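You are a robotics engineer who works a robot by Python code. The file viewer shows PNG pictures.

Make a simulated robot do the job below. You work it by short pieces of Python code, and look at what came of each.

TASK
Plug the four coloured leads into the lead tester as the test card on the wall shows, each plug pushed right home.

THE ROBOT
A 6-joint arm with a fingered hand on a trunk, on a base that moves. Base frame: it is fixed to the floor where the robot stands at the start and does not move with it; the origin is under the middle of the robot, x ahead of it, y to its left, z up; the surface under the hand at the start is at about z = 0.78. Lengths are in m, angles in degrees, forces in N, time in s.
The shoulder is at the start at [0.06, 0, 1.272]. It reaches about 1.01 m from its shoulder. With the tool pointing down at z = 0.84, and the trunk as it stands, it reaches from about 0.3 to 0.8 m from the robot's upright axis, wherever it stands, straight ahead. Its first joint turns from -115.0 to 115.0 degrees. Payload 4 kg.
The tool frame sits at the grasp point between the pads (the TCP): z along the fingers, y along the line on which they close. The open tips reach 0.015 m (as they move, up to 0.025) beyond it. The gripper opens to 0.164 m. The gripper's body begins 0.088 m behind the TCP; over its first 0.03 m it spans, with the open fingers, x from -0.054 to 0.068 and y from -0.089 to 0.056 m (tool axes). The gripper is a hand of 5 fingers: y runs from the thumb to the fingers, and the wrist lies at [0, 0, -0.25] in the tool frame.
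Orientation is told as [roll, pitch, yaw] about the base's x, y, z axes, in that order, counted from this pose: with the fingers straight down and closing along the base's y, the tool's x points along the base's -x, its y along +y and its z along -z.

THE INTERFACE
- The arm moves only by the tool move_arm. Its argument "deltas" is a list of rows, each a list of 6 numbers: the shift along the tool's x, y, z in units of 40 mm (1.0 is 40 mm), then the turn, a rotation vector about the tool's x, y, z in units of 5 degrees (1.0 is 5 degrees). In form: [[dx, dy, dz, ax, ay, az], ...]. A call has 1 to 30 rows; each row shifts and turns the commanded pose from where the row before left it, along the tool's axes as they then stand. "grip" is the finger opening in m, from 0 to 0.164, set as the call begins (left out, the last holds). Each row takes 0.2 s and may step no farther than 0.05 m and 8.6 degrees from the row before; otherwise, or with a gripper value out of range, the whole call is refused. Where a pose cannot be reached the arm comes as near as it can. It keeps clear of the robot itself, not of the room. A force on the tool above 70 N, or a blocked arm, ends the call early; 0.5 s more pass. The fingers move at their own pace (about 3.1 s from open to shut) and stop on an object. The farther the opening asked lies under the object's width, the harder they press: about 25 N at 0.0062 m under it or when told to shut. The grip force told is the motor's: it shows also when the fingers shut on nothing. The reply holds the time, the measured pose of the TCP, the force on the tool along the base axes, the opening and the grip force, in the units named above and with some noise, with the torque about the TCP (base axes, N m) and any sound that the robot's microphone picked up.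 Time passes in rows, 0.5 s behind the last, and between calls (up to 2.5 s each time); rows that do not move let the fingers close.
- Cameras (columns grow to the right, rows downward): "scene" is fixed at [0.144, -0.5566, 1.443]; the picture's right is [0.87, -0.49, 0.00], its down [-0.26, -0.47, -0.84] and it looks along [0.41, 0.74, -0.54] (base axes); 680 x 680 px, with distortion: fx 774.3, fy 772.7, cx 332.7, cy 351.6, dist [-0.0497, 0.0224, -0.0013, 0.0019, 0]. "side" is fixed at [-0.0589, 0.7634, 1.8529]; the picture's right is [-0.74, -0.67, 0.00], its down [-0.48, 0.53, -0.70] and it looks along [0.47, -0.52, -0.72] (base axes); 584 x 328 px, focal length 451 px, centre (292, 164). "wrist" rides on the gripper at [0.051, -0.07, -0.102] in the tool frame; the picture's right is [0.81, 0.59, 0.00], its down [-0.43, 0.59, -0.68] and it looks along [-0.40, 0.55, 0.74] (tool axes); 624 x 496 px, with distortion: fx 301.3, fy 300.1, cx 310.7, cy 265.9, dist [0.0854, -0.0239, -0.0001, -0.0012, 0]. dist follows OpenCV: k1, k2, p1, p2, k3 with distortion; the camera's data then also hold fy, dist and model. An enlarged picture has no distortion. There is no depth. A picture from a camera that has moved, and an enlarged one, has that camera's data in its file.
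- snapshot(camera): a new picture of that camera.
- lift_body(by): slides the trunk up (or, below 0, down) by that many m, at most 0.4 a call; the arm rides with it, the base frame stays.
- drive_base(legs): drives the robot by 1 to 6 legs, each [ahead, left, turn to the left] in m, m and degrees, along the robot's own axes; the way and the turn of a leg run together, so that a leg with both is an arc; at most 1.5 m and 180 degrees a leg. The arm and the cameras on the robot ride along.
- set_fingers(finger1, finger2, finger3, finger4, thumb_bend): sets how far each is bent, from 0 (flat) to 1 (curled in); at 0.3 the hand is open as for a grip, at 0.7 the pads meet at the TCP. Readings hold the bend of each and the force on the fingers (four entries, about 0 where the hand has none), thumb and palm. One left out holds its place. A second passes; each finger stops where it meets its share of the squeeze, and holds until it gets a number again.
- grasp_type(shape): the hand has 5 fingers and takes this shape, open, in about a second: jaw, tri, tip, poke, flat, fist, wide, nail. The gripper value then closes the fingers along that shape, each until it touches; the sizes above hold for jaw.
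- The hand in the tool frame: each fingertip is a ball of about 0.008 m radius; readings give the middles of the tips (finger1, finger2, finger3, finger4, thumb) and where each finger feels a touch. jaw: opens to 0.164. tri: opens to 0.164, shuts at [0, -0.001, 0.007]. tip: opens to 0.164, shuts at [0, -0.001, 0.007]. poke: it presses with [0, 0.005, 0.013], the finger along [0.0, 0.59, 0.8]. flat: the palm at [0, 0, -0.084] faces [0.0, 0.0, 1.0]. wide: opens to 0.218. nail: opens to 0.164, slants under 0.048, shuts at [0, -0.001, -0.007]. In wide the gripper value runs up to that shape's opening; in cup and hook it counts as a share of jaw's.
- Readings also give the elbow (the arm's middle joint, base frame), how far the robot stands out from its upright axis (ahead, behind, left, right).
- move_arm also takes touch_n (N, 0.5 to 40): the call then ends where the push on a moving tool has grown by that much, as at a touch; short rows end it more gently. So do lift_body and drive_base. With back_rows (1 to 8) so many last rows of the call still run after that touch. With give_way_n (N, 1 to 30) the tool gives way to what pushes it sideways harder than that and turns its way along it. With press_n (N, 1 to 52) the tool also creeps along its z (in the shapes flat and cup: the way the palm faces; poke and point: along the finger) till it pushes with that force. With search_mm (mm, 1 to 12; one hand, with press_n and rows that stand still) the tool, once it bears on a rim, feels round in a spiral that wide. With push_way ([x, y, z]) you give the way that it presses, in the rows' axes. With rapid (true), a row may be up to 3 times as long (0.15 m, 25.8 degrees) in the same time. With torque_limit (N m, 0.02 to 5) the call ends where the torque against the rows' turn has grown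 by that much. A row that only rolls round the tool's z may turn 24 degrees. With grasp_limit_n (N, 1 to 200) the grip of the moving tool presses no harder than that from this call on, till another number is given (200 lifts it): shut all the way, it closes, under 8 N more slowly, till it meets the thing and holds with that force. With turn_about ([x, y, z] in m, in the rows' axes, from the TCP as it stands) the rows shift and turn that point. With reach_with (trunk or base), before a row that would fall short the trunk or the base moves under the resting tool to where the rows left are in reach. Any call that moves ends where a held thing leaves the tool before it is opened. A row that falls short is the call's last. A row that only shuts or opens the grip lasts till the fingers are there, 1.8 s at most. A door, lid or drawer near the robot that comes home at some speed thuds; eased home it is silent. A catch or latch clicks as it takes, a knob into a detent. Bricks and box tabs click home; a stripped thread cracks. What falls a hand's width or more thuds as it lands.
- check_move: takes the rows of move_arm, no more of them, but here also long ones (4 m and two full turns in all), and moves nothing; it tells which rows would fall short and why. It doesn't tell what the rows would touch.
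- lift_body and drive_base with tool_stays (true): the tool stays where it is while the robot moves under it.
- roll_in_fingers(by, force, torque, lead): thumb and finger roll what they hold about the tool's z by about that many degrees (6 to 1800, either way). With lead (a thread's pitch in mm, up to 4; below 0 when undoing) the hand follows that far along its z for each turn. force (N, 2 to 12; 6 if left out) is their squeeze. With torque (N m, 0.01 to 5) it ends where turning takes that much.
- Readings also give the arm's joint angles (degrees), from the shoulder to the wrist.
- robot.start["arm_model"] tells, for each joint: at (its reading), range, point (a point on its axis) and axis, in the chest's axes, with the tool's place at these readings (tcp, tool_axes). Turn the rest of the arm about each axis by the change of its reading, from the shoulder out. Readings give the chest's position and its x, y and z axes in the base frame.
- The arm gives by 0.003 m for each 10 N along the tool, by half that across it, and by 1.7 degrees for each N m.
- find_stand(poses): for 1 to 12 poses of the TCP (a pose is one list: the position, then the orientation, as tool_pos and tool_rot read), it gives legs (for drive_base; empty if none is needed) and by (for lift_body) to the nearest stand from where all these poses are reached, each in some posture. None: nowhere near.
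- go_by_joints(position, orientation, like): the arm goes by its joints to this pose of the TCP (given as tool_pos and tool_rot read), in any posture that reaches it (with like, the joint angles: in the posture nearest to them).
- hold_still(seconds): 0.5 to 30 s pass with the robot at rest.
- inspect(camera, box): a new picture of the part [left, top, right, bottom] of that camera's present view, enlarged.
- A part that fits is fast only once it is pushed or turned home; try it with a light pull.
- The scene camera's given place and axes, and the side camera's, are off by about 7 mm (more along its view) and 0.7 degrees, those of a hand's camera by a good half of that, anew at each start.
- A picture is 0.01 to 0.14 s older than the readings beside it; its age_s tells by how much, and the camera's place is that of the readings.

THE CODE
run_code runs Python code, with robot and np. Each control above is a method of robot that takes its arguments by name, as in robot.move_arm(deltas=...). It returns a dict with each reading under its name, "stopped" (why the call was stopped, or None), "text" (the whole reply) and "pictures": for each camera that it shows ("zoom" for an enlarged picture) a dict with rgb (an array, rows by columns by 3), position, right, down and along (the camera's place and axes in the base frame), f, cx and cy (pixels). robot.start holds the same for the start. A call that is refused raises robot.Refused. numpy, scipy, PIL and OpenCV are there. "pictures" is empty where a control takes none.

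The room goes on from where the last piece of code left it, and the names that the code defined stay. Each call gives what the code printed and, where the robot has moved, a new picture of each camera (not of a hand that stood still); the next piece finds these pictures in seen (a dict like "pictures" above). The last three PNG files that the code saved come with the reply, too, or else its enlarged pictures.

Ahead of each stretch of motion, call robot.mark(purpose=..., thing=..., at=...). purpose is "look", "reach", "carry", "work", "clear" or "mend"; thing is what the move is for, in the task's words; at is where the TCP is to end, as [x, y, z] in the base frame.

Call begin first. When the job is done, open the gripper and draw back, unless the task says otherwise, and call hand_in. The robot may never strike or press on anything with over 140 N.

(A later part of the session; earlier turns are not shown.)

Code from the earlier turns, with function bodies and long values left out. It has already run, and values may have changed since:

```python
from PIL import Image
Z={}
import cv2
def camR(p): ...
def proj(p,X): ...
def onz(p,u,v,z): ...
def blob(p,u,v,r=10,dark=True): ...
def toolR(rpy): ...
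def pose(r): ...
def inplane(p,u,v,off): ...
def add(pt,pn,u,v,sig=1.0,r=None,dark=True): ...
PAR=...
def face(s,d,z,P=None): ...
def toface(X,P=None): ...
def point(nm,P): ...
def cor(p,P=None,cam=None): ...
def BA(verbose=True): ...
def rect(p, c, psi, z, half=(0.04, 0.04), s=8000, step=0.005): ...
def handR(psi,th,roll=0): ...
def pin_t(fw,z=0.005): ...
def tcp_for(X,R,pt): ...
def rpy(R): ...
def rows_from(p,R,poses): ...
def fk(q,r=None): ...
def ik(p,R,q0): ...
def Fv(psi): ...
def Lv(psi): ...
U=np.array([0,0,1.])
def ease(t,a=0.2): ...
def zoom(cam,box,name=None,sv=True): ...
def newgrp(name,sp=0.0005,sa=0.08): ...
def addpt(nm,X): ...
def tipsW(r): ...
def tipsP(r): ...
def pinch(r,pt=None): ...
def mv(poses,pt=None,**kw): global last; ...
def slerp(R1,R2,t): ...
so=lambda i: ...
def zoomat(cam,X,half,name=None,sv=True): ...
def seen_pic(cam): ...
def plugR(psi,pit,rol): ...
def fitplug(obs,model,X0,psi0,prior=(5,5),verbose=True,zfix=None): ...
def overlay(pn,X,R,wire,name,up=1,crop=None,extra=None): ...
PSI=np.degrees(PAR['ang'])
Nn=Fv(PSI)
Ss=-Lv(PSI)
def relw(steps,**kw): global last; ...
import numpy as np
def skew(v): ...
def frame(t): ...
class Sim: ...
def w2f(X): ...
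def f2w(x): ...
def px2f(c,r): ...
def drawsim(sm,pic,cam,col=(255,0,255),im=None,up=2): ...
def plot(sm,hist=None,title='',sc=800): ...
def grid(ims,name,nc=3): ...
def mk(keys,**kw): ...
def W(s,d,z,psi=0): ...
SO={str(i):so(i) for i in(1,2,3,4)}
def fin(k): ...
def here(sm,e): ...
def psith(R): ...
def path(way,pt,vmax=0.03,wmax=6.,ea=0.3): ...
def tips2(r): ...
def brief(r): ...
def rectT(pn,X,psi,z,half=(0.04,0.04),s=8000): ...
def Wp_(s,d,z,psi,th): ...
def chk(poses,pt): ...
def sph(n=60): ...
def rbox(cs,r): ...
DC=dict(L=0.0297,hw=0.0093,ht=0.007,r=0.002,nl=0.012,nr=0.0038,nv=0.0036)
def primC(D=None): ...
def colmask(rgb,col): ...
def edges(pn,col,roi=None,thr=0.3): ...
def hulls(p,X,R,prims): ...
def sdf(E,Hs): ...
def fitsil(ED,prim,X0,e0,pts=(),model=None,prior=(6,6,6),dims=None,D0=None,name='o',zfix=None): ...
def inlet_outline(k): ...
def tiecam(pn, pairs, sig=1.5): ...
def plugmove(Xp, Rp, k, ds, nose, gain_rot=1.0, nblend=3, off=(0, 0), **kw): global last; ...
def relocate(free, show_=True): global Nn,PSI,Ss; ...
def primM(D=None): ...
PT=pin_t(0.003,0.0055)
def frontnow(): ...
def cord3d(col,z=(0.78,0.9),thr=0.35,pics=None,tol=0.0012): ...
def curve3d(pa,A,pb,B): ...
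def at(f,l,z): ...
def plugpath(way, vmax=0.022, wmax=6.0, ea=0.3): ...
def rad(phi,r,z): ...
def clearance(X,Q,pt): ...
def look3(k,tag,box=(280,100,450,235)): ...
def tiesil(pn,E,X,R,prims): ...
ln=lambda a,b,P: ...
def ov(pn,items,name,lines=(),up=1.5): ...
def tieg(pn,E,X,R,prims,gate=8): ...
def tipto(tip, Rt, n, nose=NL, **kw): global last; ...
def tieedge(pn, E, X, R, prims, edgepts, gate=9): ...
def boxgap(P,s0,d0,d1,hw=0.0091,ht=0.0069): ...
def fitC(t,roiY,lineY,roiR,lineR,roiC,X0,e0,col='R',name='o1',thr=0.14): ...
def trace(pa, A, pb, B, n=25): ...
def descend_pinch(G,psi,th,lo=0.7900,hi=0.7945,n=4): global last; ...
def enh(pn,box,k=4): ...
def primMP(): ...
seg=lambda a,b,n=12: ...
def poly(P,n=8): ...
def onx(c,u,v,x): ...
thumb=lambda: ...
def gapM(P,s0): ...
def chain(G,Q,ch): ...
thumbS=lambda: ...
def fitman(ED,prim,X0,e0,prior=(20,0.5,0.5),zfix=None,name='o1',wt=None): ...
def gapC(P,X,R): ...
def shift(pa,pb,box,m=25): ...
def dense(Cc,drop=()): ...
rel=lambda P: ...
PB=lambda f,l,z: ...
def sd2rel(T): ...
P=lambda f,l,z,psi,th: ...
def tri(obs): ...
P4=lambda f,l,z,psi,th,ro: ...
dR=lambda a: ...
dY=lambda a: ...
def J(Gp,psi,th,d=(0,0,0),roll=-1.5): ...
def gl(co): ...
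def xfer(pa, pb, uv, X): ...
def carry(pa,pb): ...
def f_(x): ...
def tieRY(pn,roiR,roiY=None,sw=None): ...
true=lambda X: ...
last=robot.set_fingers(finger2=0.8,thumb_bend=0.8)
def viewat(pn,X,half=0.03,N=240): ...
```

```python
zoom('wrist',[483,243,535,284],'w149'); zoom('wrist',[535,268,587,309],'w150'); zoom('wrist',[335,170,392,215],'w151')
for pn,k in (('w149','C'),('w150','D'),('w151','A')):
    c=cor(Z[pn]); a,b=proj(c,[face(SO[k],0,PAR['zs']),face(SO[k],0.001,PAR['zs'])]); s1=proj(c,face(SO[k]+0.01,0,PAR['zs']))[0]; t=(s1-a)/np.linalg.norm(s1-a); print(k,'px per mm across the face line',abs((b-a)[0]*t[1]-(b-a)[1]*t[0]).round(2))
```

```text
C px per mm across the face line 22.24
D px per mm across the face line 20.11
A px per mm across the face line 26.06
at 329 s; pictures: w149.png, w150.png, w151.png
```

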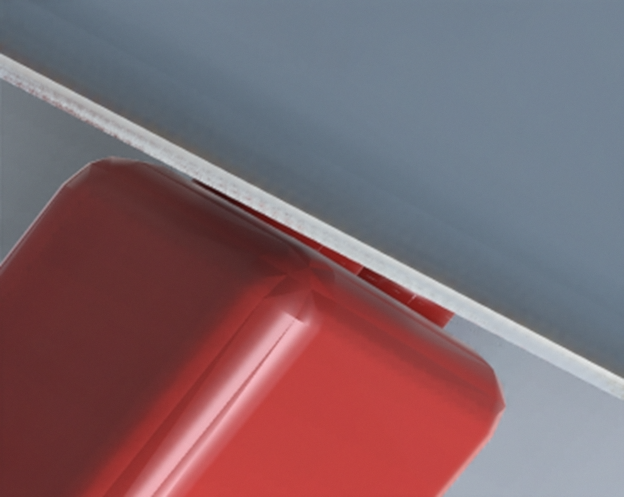

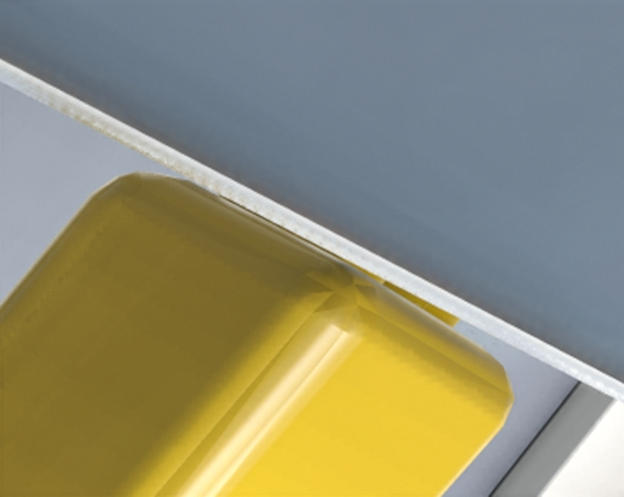

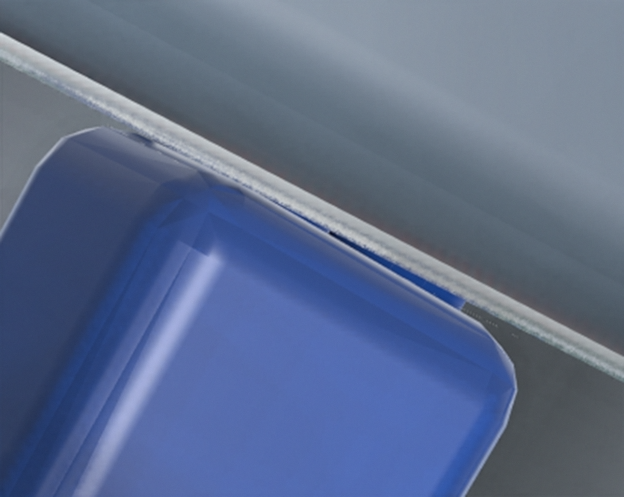

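```python
robot.mark(purpose='work',thing="light pull on blue lead's connector",at=[float(v) for v in pose(last)[0]-0.006*Nn])
r=relw([-0.0035*Nn,-0.004*Nn,-0.0035*Nn,-0.002*Nn,0*Nn,0*Nn]); print([toface(t) for t in tipsW(last)[[4,1]]])
zoomat('scene',face(SO['A'],0.02,PAR['zs']),40,'c152'); zoomat('wrist',face(SO['A'],0.018,PAR['zs']),110,'w152'); print(shift('c145','c152',(275,262,350,345)))
```

```text
stopped None | sdz [0.2883 0.0341 0.8352] | psi,th,roll [ 4.92 22.81 -2.36] | F [1.0, -1.6, -1.4] [1.88, -2.43, -2.05] M [0.02, -0.01, -0.08] ff [0.0, 7.9, 0.0, 0.1, 4.8, 0.0] bend [1.0, 0.66, 0.75, 0.75, 0.73] t 330.1
    ['touch: [-, [0.0085, 0.0104, 0.0037], -, -, [0.0021, 0.0047, -0.0004]]']
    thumb,f2 [ 0.0003 -0.0005 -0.0002  0.0026  0.0169  0.0047] z [0.8394 0.8365]
[array([0.287 , 0.0387, 0.8394]), array([0.3049, 0.037 , 0.8365])]
(array([  8.4721, -10.9848]), np.float32(0.8269678))
at 330 s; pictures: scene, wrist, side, c152.png, w152.png
```

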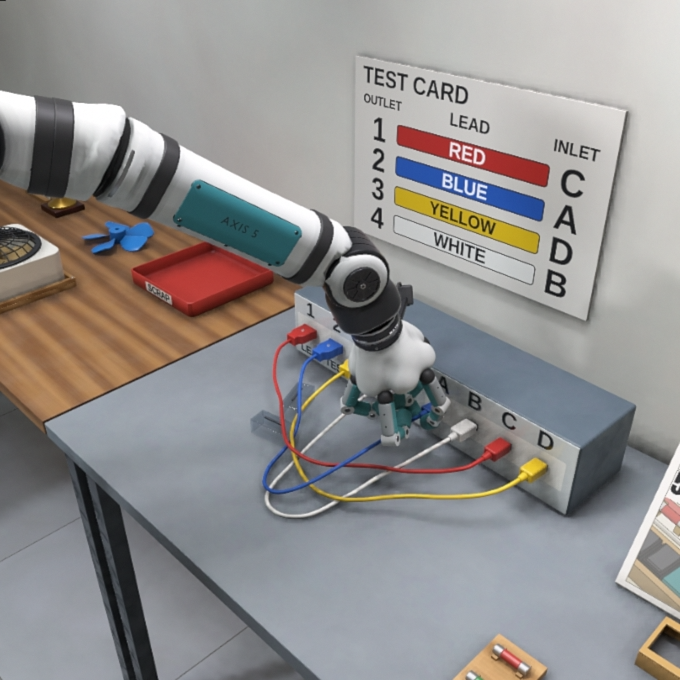

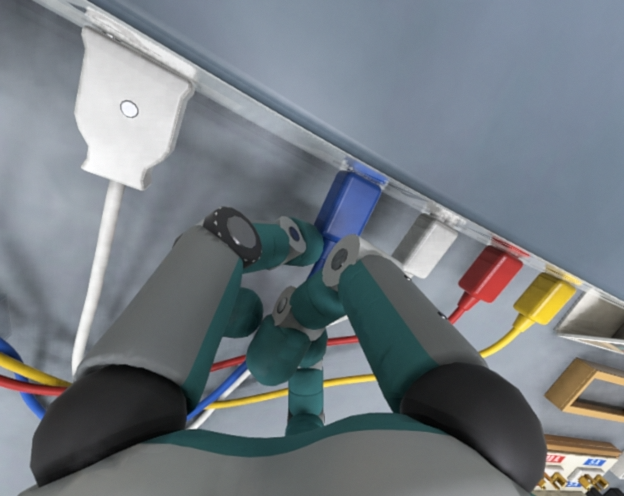

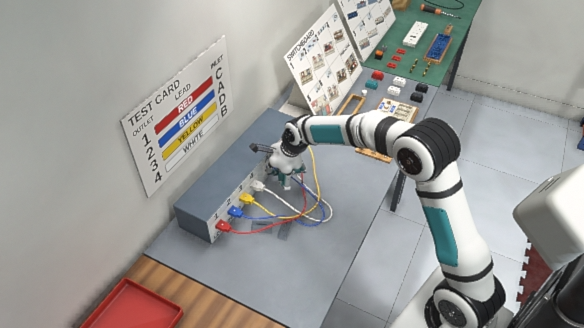

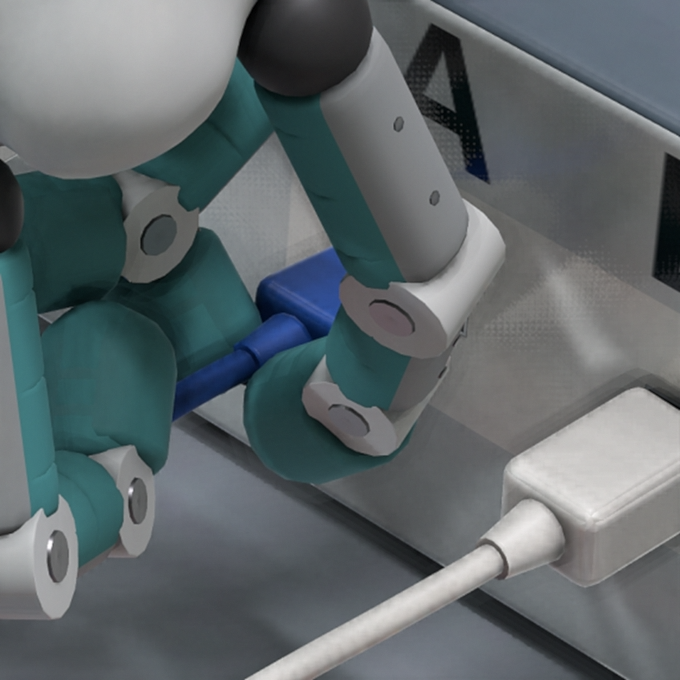

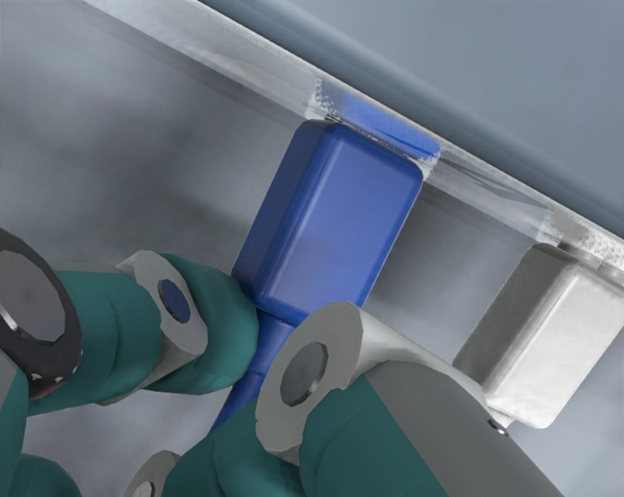

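```python
robot.mark(purpose='clear',thing="blue lead's connector",at=[float(v) for v in pose(last)[0]+0.025*U-0.012*Nn])
last=robot.set_fingers(finger2=0.63,thumb_bend=0.655); brief(last)
tgt=face(0.3472,0.0435,0.8352)
way=[(face(0.2915,0.041,0.8375),PSI-7,22.7,-2.4),(face(0.296,0.046,0.855),PSI-6.5,22.5,-2.5),(face(0.320,0.048,0.865),PSI-5,22,-2.7),(face(0.344,0.046,0.856),PSI-3.5,22,-3),(tgt,PSI-3,22,-3)]
poses=path(way,PT,vmax=0.012,wmax=3,ea=0.3); print(len(poses))
if chk(poses,PT):
    robot.mark(purpose='mend',thing="white lead's connector, 2 mm out of inlet B",at=[float(v) for v in tcp_for(*poses[-1],PT)])
    r=mv(poses,PT); brief(r); print([toface(t) for t in tipsW(last)[[4,1]]])
    zoomat('scene',face(SO['B']-0.02,0.02,PAR['zs']),52,'c153'); zoomat('wrist',face(SO['B'],0.02,PAR['zs']),230,'w153')
```

```text
stopped None | sdz [0.2876 0.0366 0.8359] | psi,th,roll [ 5.02 22.81 -2.36] | F [-0.5, -1.9, -0.5] [-0.04, -0.36, -0.2] M [-0.01, 0.0, 0.0] ff [0.0, 1.4, 0.0, 0.0, 0.0, 0.0] bend [1.0, 0.63, 0.75, 0.75, 0.65] t 331.4
    ['touch: [-, [0.0141, 0.0132, 0.0081], -, -, -]']
    thumb,f2 [ 0.0052 -0.0151  0.005   0.0048  0.0231  0.0051] z [0.8366 0.8379]
12
every row is in reach | joints min [ 7. 24. -0. 92.  5. 34. 78.] max [13. 29.  0. 98. 10. 39. 92.]
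stopped None | pinch [0.6354 0.0253 0.8349] want [0.6333 0.0275 0.8352] | psi,th,roll [ 9.78 22.13 -2.81] | F [-0.2, 0.6, -0.1] None ff [0.0, 0.0, 0.0, 0.0, 0.1, 0.0] t 334.2
    ["joints allow a turn about the tool's z of: [90.0, -250.0]"]
stopped None | sdz [0.3498 0.0419 0.8349] | psi,th,roll [ 9.78 22.13 -2.81] | F [-0.2, 0.6, -0.1] None M [-0.01, -0.01, -0.05] ff [0.0, 0.0, 0.0, 0.0, 0.1, 0.0] bend [1.0, 0.63, 0.75, 0.75, 0.65] t 334.2
    thumb,f2 [ 0.0052 -0.0151  0.005   0.0061  0.0221  0.0064] z [0.8355 0.8363]
[array([0.3347, 0.0393, 0.8355]), array([0.3719, 0.0397, 0.8363])]
at 334 s; pictures: scene, wrist, side, c153.png, w153.png
```

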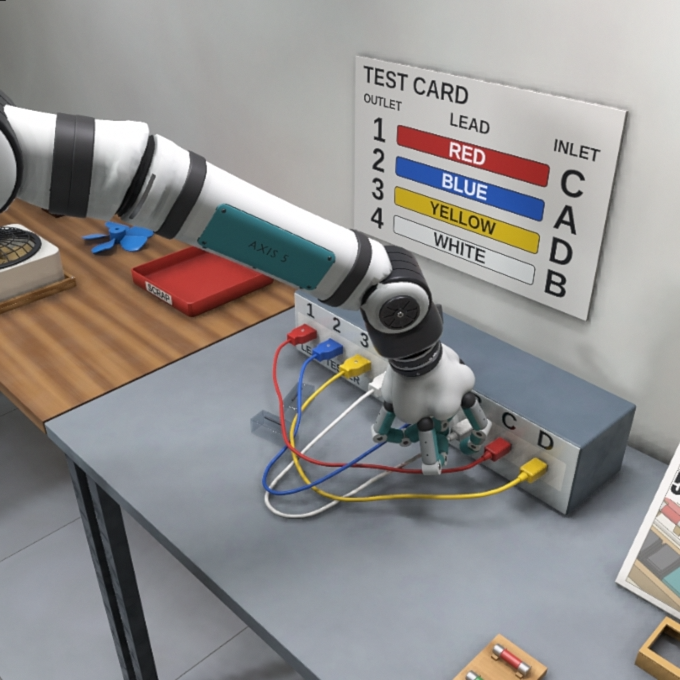

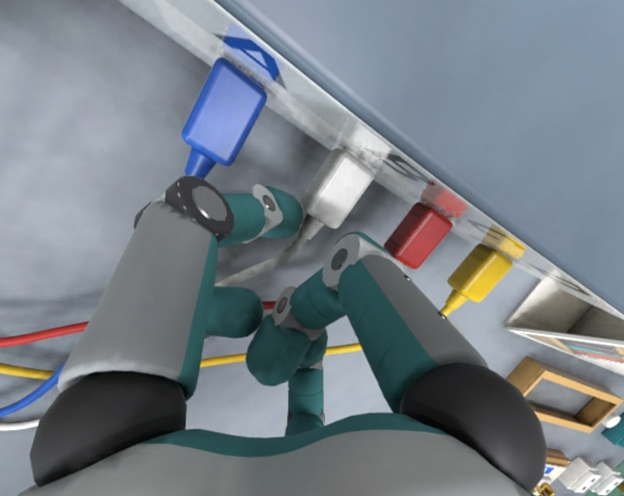

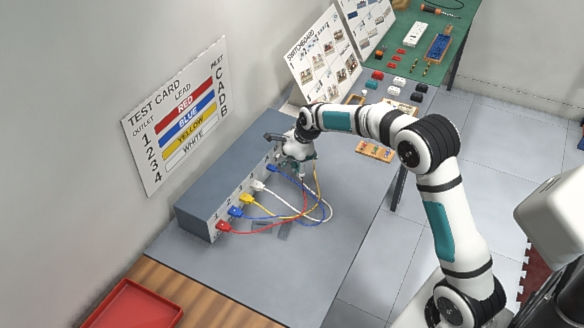

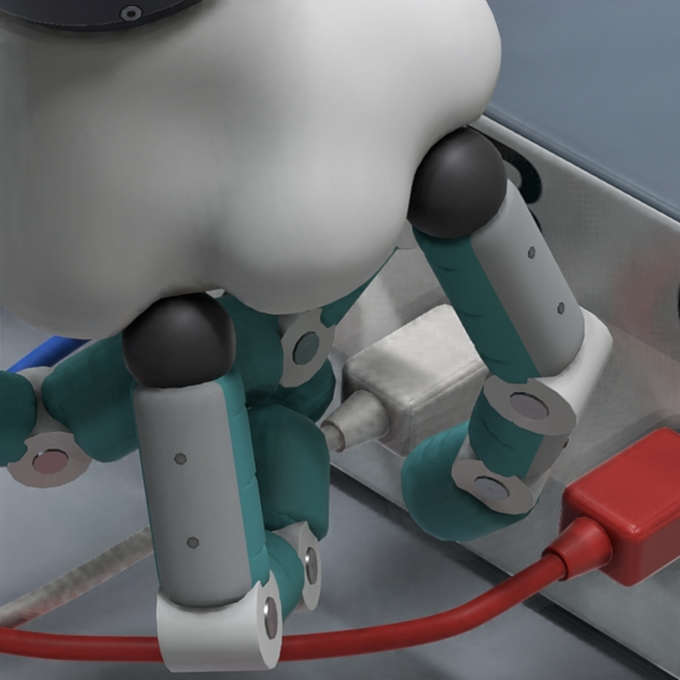

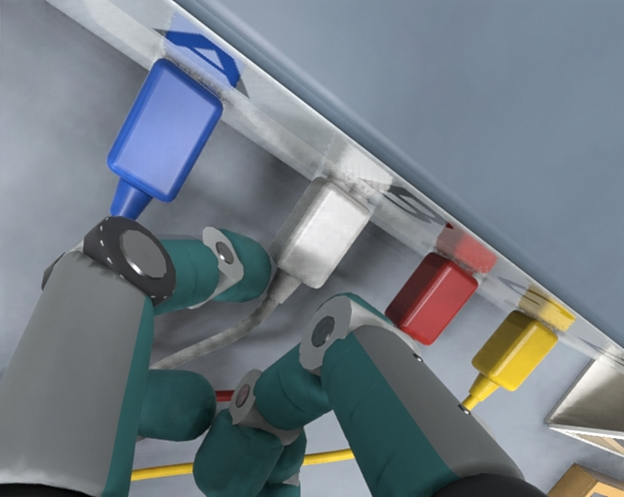

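```python
tieRY('w153',(380,248,485,350),(462,305,562,412))
ca,ra=cor(Z['w153']),cor(dict(Z['w153'],grp=None)); dRw=camR(ca).T@camR(ra)
print('PT true',toface(true(pinch(last))),[toface(true(t)) for t in tipsW(last)[[4,1]]])
ED={'w153':edges('w153','B',(100,75,225,215),0.35)}
Xw,Rw,_=fitsil(ED,primC,face(SO['A'],0.0003,PAR['zs']),np.array([PSI,0,0]),prior=(3,1,1),zfix=PAR['zs'],name='fit')
Xw=face(SO['B']-0.0003,0.0021,PAR['zs']-0.0003); Rw=plugR(PSI-1.5,1,0)
ov('w153',[(Xw,Rw,primC())],'o1',up=2); ov('c153',[(Xw,Rw,primC())],'o2'); print('white rear',toface(Xw+Rw@[-DC['L'],0,0]))
```

```text
tie [-0.24 -2.17 -0.16] [-0.16  0.05  0.04] 1.06
PT true [0.3484 0.0399 0.8339] [array([0.3334, 0.0374, 0.8345]), array([0.3706, 0.0377, 0.8353])]
front sdz [ 0.2961 -0.0002  0.8369] psi-PSI,pitch,roll [-2.93 -7.91  0.19]  {'w153': (143, 0.81)}
white rear [0.3482 0.0317 0.8361]
at 334 s; pictures: fit.png, o1.png, o2.png
```

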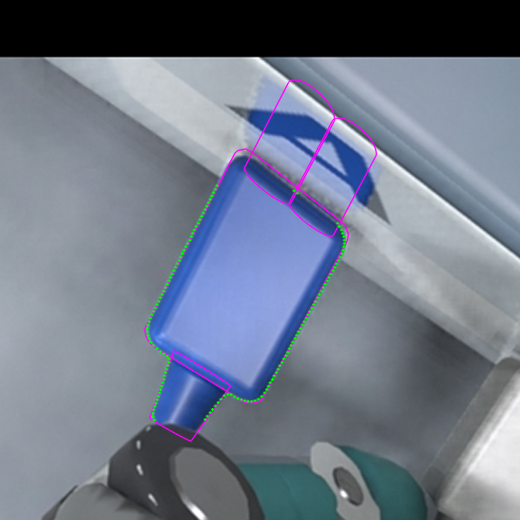

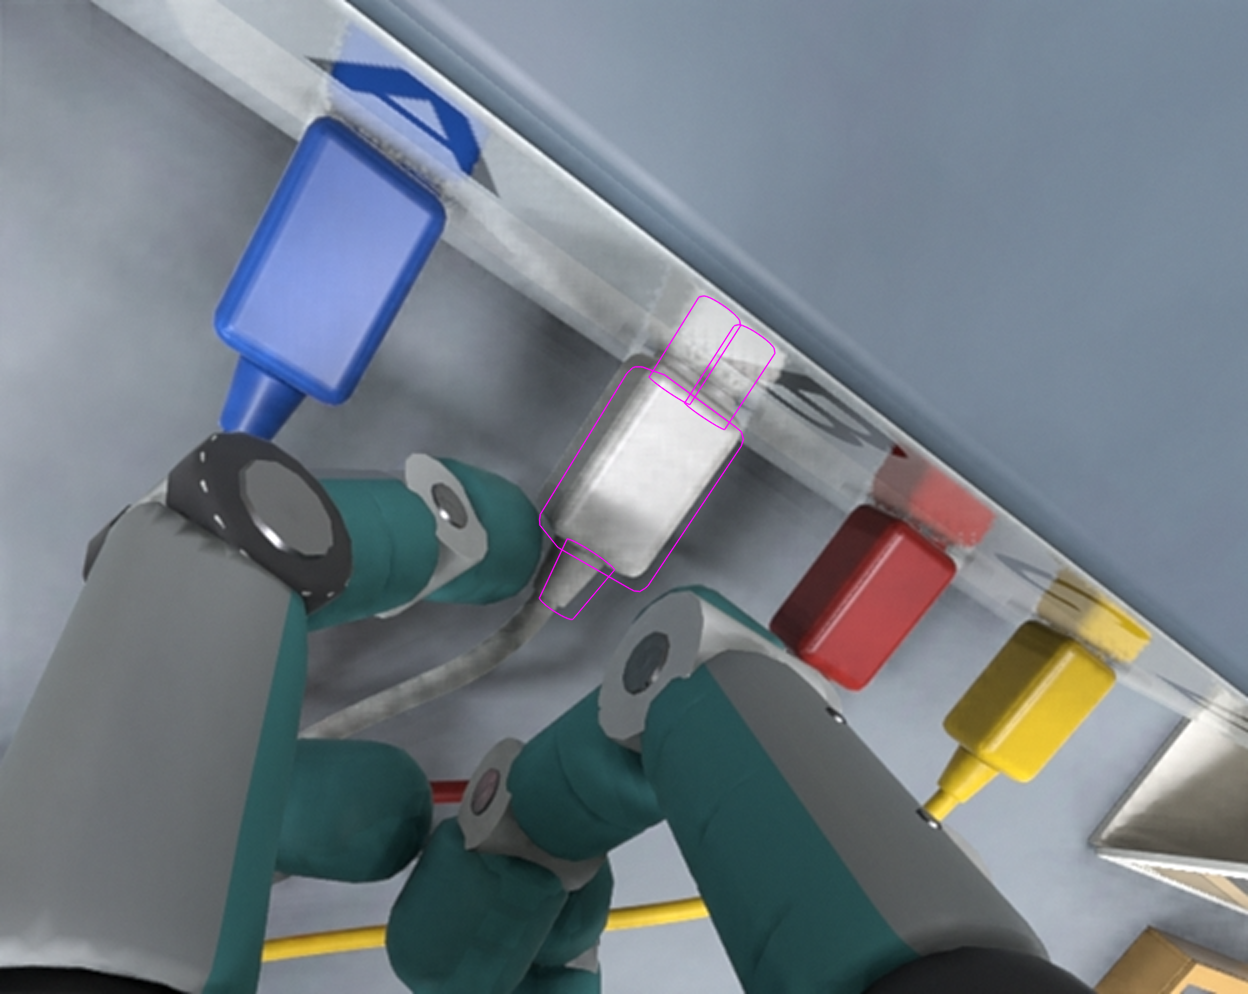

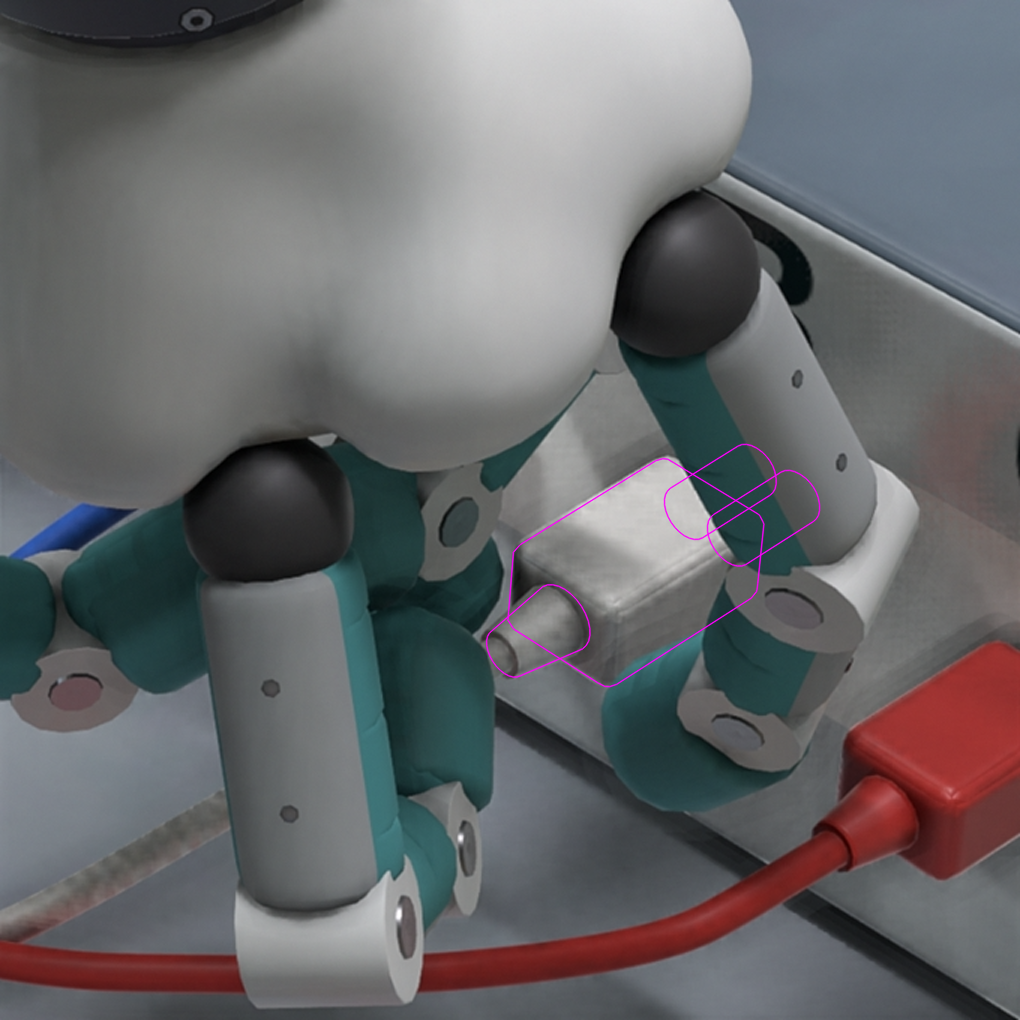

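```python
last=robot.set_fingers(finger2=0.685,thumb_bend=0.668); brief(last); T=[toface(t) for t in tipsW(last)[[4,1]]]; print(T)
zoomat('scene',face(SO['B'],0.02,PAR['zs']),36,'c154',sv=False)
mid=(T[0]+T[1])/2; ds_=np.clip(0.3486-mid[0],-0.002,0.002); dz_=np.clip(0.8362-mid[2],-0.002,0.002); print(ds_,dz_)
if T[1][0]-T[0][0]<0.028 and max(last['finger forces'])<4:
    robot.mark(purpose='work',thing="press white lead's connector right home in inlet B",at=[float(v) for v in pose(last)[0]+0.007*Nn])
    r=relw([0.0015*Nn+ds_/2*Ss+dz_/2*U]*2+[0.002*Nn]*6,touch_n=17); print([toface(t) for t in tipsW(last)[[4,1]]])
zoomat('scene',face(SO['B'],0.02,PAR['zs']),36,'c155'); zoomat('wrist',face(SO['B'],0.015,PAR['zs']),110,'w155')
```

```text
stopped None | sdz [0.3496 0.0419 0.835 ] | psi,th,roll [ 9.78 22.13 -2.81] | F [0.3, 1.0, 0.9] [0.09, 0.48, -0.02] M [0.01, 0.01, -0.01] ff [0.0, 0.3, 0.0, 0.0, 1.0, 0.0] bend [1.0, 0.68, 0.75, 0.75, 0.66] t 335.5
    ['touch: [-, [0.005, 0.0037, 0.0063], -, -, [0.0053, -0.0037, 0.007]]']
    thumb,f2 [ 0.0021 -0.008  -0.0011  0.003   0.012   0.006 ] z [0.8404 0.8352]
[array([0.3411, 0.0448, 0.8404]), array([0.3616, 0.0422, 0.8352])]
-0.002 -0.001594287886836021
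stopped stopped in row 3: the held thing left the tool; the commanded pose is now the measured one | sdz [0.348  0.0404 0.8341] | psi,th,roll [ 9.78 22.13 -2.81] | F [-0.5, -0.9, 0.5] None M [-0.01, 0.0, -0.03] ff [0.1, 0.3, 0.1, 0.1, 0.1, 0.1] bend [1.0, 0.69, 0.75, 0.75, 0.67] t 336.5
    thumb,f2 [ 0.0038 -0.013   0.0039  0.0036  0.0106  0.0047] z [0.8353 0.8356]
[array([0.3349, 0.0396, 0.8353]), array([0.3585, 0.0406, 0.8356])]
at 337 s; pictures: scene, wrist, side, c155.png, w155.png
```

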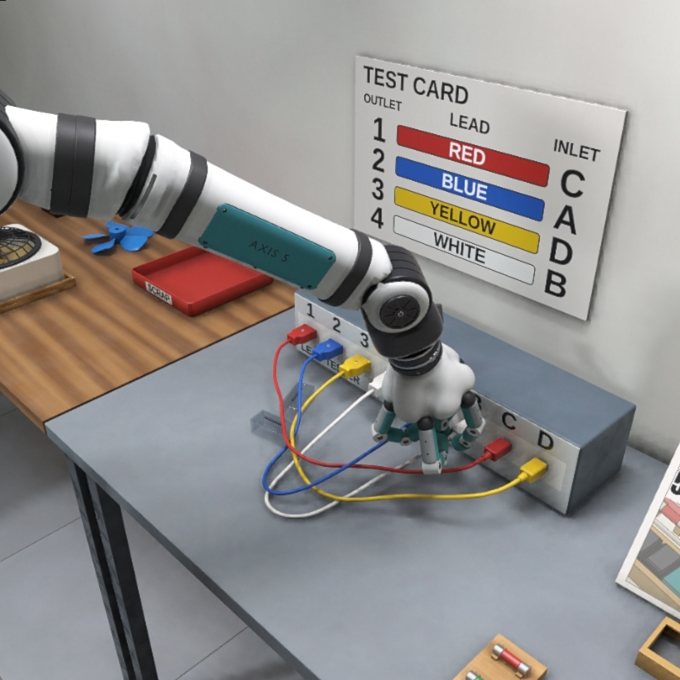

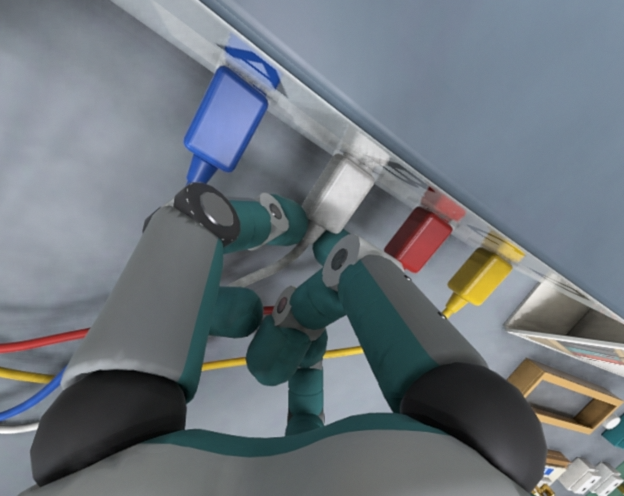

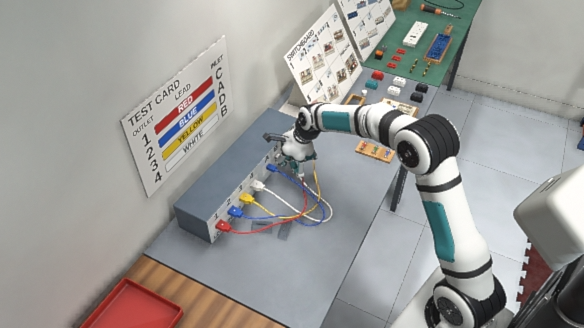

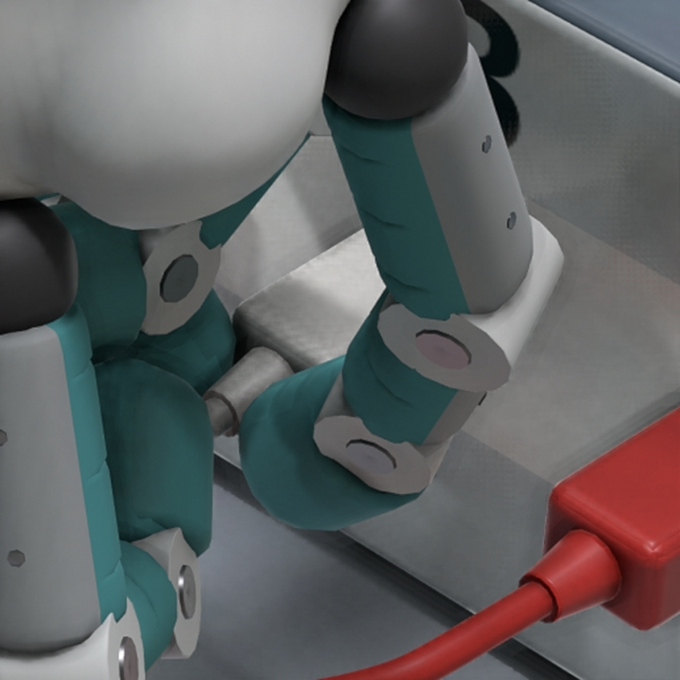

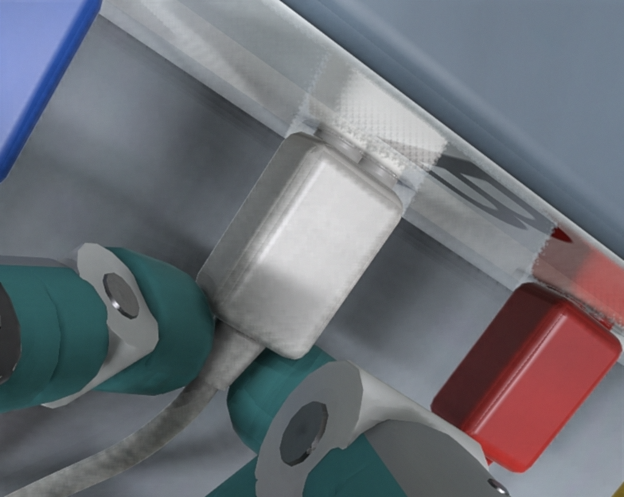

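```python
r=relw([0.0015*Nn+0.0006*Ss+0.0003*U]*2+[0.002*Nn]*6,touch_n=17); print([toface(t) for t in tipsW(last)[[4,1]]])
zoomat('scene',face(SO['B'],0.02,PAR['zs']),36,'c156'); zoomat('wrist',face(SO['B'],0.015,PAR['zs']),110,'w156')
```

```text
stopped None | sdz [0.3485 0.0305 0.8354] | psi,th,roll [ 9.64 21.5  -2.8 ] | F [-16.1, -0.1, 0.6] None M [-0.06, 0.09, 0.02] ff [0.0, 13.5, 0.0, 0.0, 13.4, 0.0] bend [1.0, 0.67, 0.75, 0.75, 0.67] t 338.6
    ['touch: [-, [0.0054, 0.0107, 0.0084], -, -, [0.0039, -0.0061, 0.0067]]']
    thumb,f2 [ 0.0034 -0.0097 -0.0001 -0.0008  0.014   0.0082] z [0.8403 0.8322]
[array([0.3385, 0.0317, 0.8403]), array([0.3626, 0.0337, 0.8322])]
at 339 s; pictures: scene, wrist, side, c156.png, w156.png
```

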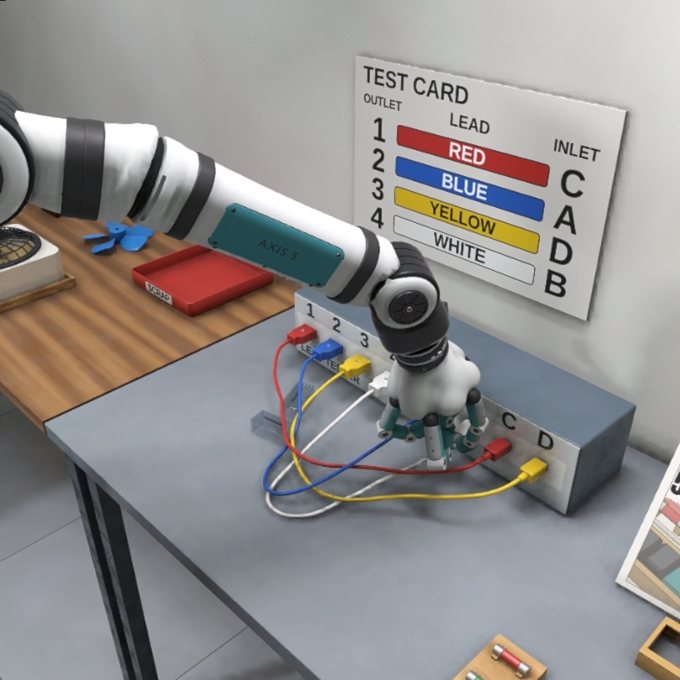

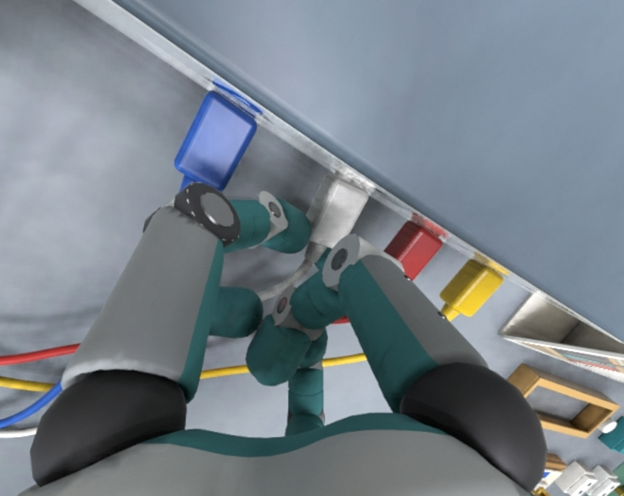

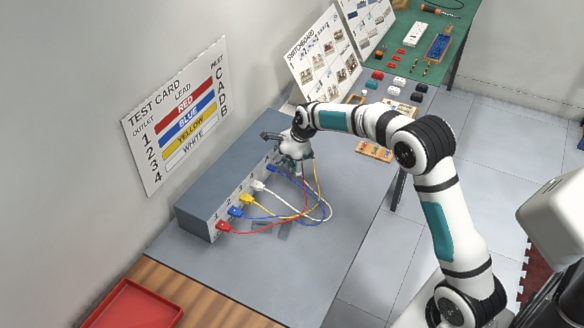

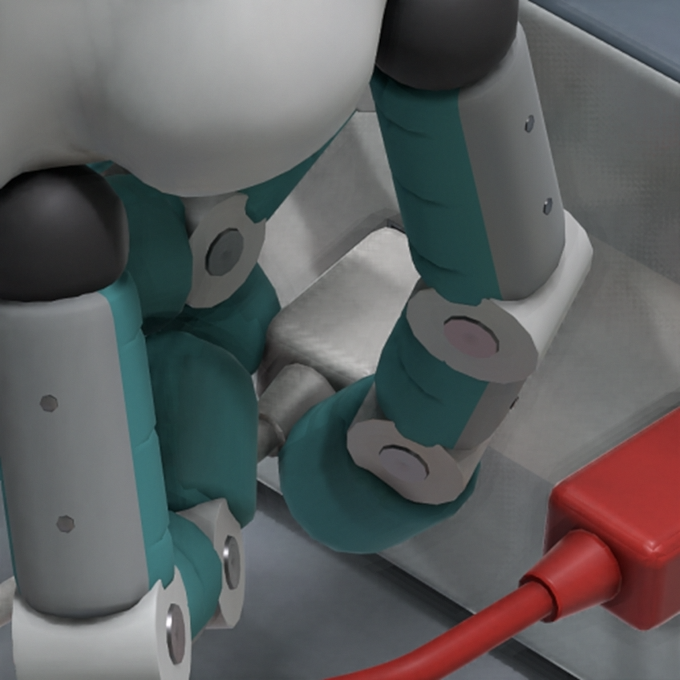

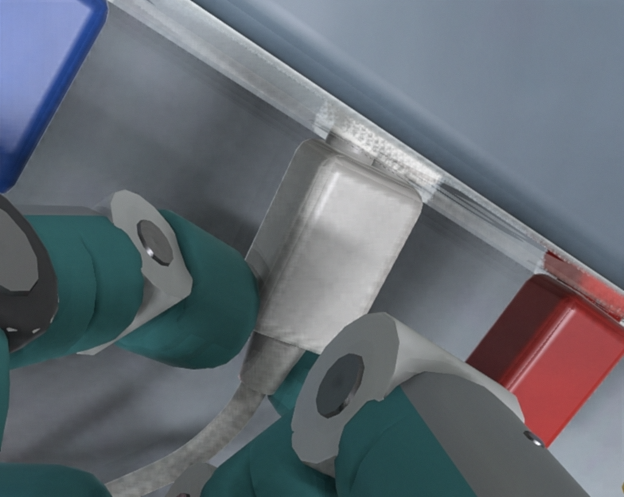

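```python
print(Z['w156'].keys())
X=face(SO['B'],0.008,PAR['zs'])
p=zoomat('wrist',X,70,'w157')
p=zoomat('scene',X,45,'c157')
p=zoomat('side',X,30,'s157')
```

```text
dict_keys(['position', 'right', 'down', 'along', 'f', 'cx', 'cy', 'age_s', 'rgb', 'cam'])
at 339 s; pictures: w157.png, c157.png, s157.png
```

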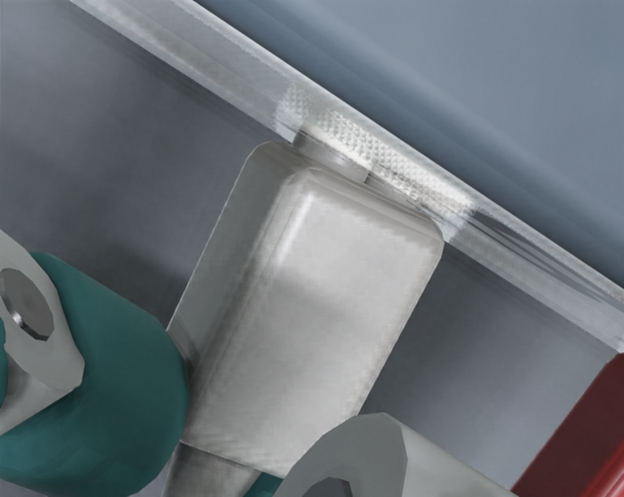

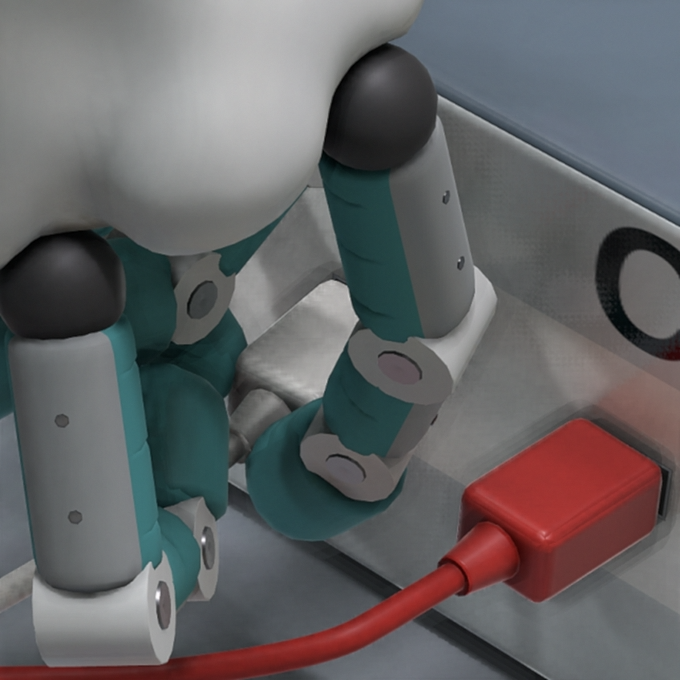

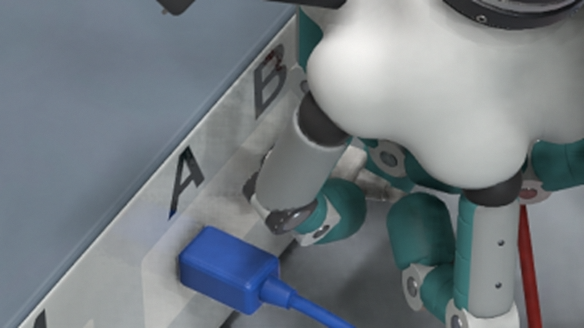

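```python
robot.mark(purpose='mend',thing='white lead connector in inlet B',at=[float(x) for x in pose(last)[0]-0.0025*Ss])
r=relw([-0.0008*Ss+0.0003*Nn]*3+[np.zeros(3)]*2,touch_n=7)
X=face(SO['B'],0.008,PAR['zs'])
p=zoomat('wrist',X,70,'w158')
p=zoomat('scene',X,45,'c158')
```

```text
stopped None | sdz [0.3472 0.0301 0.834 ] | psi,th,roll [ 9.66 21.72 -2.78] | F [-15.9, -1.4, 1.6] [-15.97, -1.77, 1.45] M [-0.07, 0.03, -0.12] ff [0.1, 15.2, 0.0, 0.0, 12.4, 0.0] bend [1.0, 0.67, 0.75, 0.75, 0.66] t 339.8
    ['touch: [-, [0.0047, 0.0119, 0.0075], -, -, [0.0031, -0.0047, 0.0028]]']
    thumb,f2 [ 0.0036 -0.0084  0.0004 -0.0025  0.0151  0.0077] z [0.8385 0.8307]
at 340 s; pictures: scene, wrist, side, w158.png, c158.png
```

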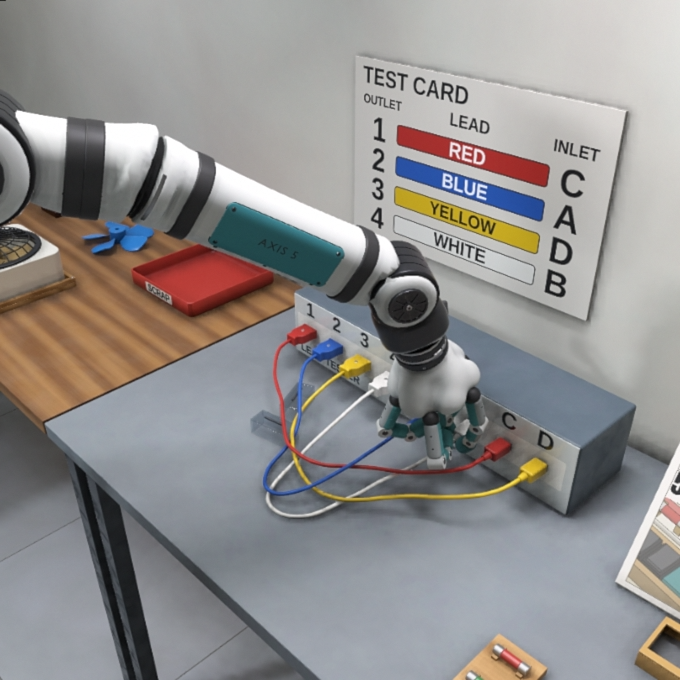

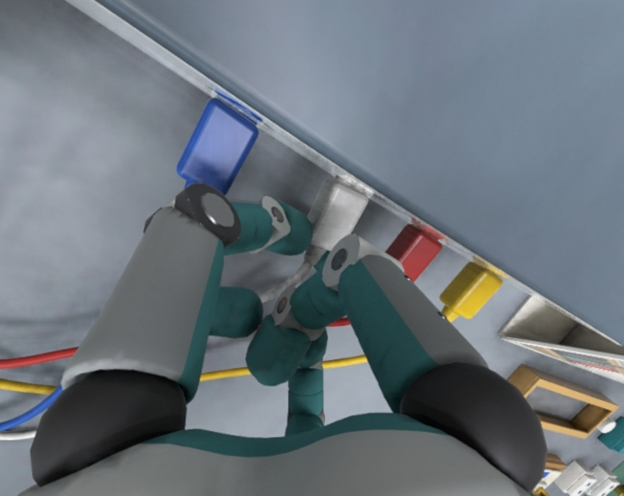

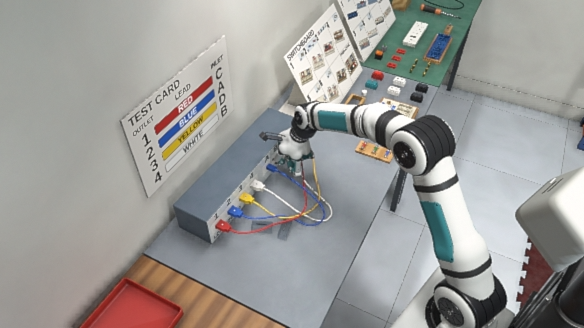

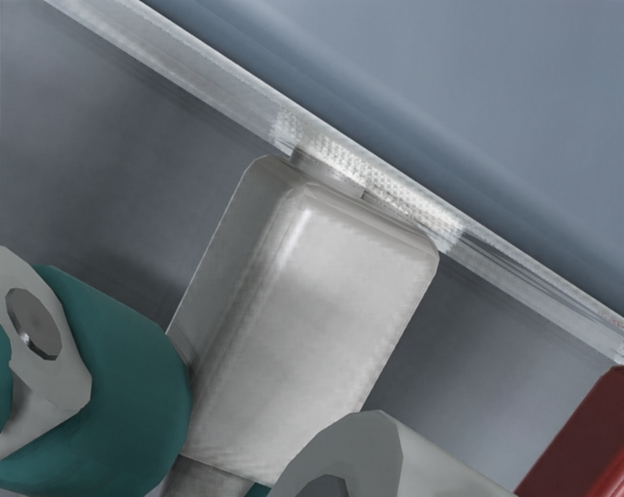

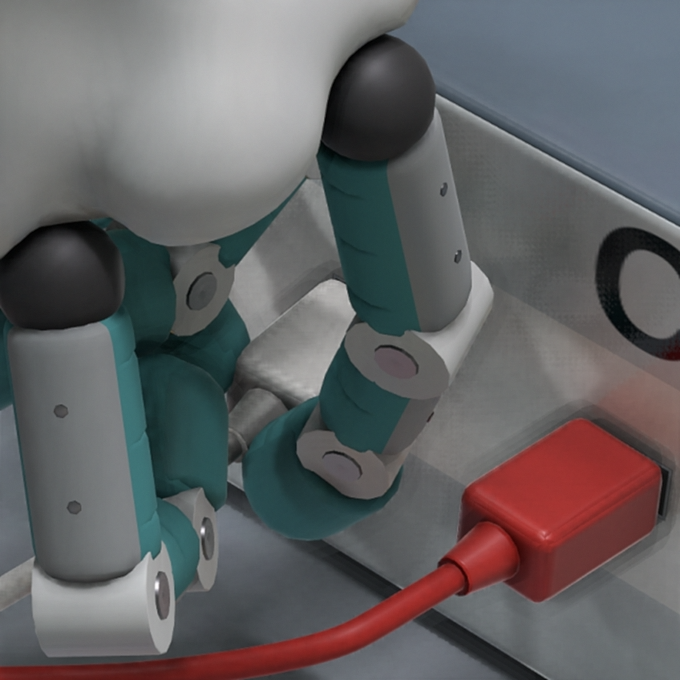

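```python
print(DC)
X=face(SO['B'],0.0,PAR['zs']); R=plugR(PSI,0,0)
p=zoomat('wrist',X,38,'w159')
Ls=[[face(0.30,0,z),face(0.41,0,z)] for z in (PAR['ztop'],PAR['zs'],PAR['zbot'])]
ov('w159',[(X,R,primC())],'o159',lines=Ls,up=2)
ov('c158',[(X,R,primC()),(face(SO['C'],0,PAR['zs']),R,primC())],'o158',lines=Ls,up=1.5)
print(toface(cor(Z['w159'])['position']))
```

```text
{'L': np.float64(0.029642306067641296), 'hw': np.float64(0.009143681362611136), 'ht': np.float64(0.006854325400921621), 'r': 0.002, 'nl': np.float64(0.01248410459260149), 'nr': np.float64(0.003751927751930411), 'nv': np.float64(0.0036417930067783647)}
[0.2928 0.0048 0.9618]
at 340 s; pictures: w159.png, o159.png, o158.png
```

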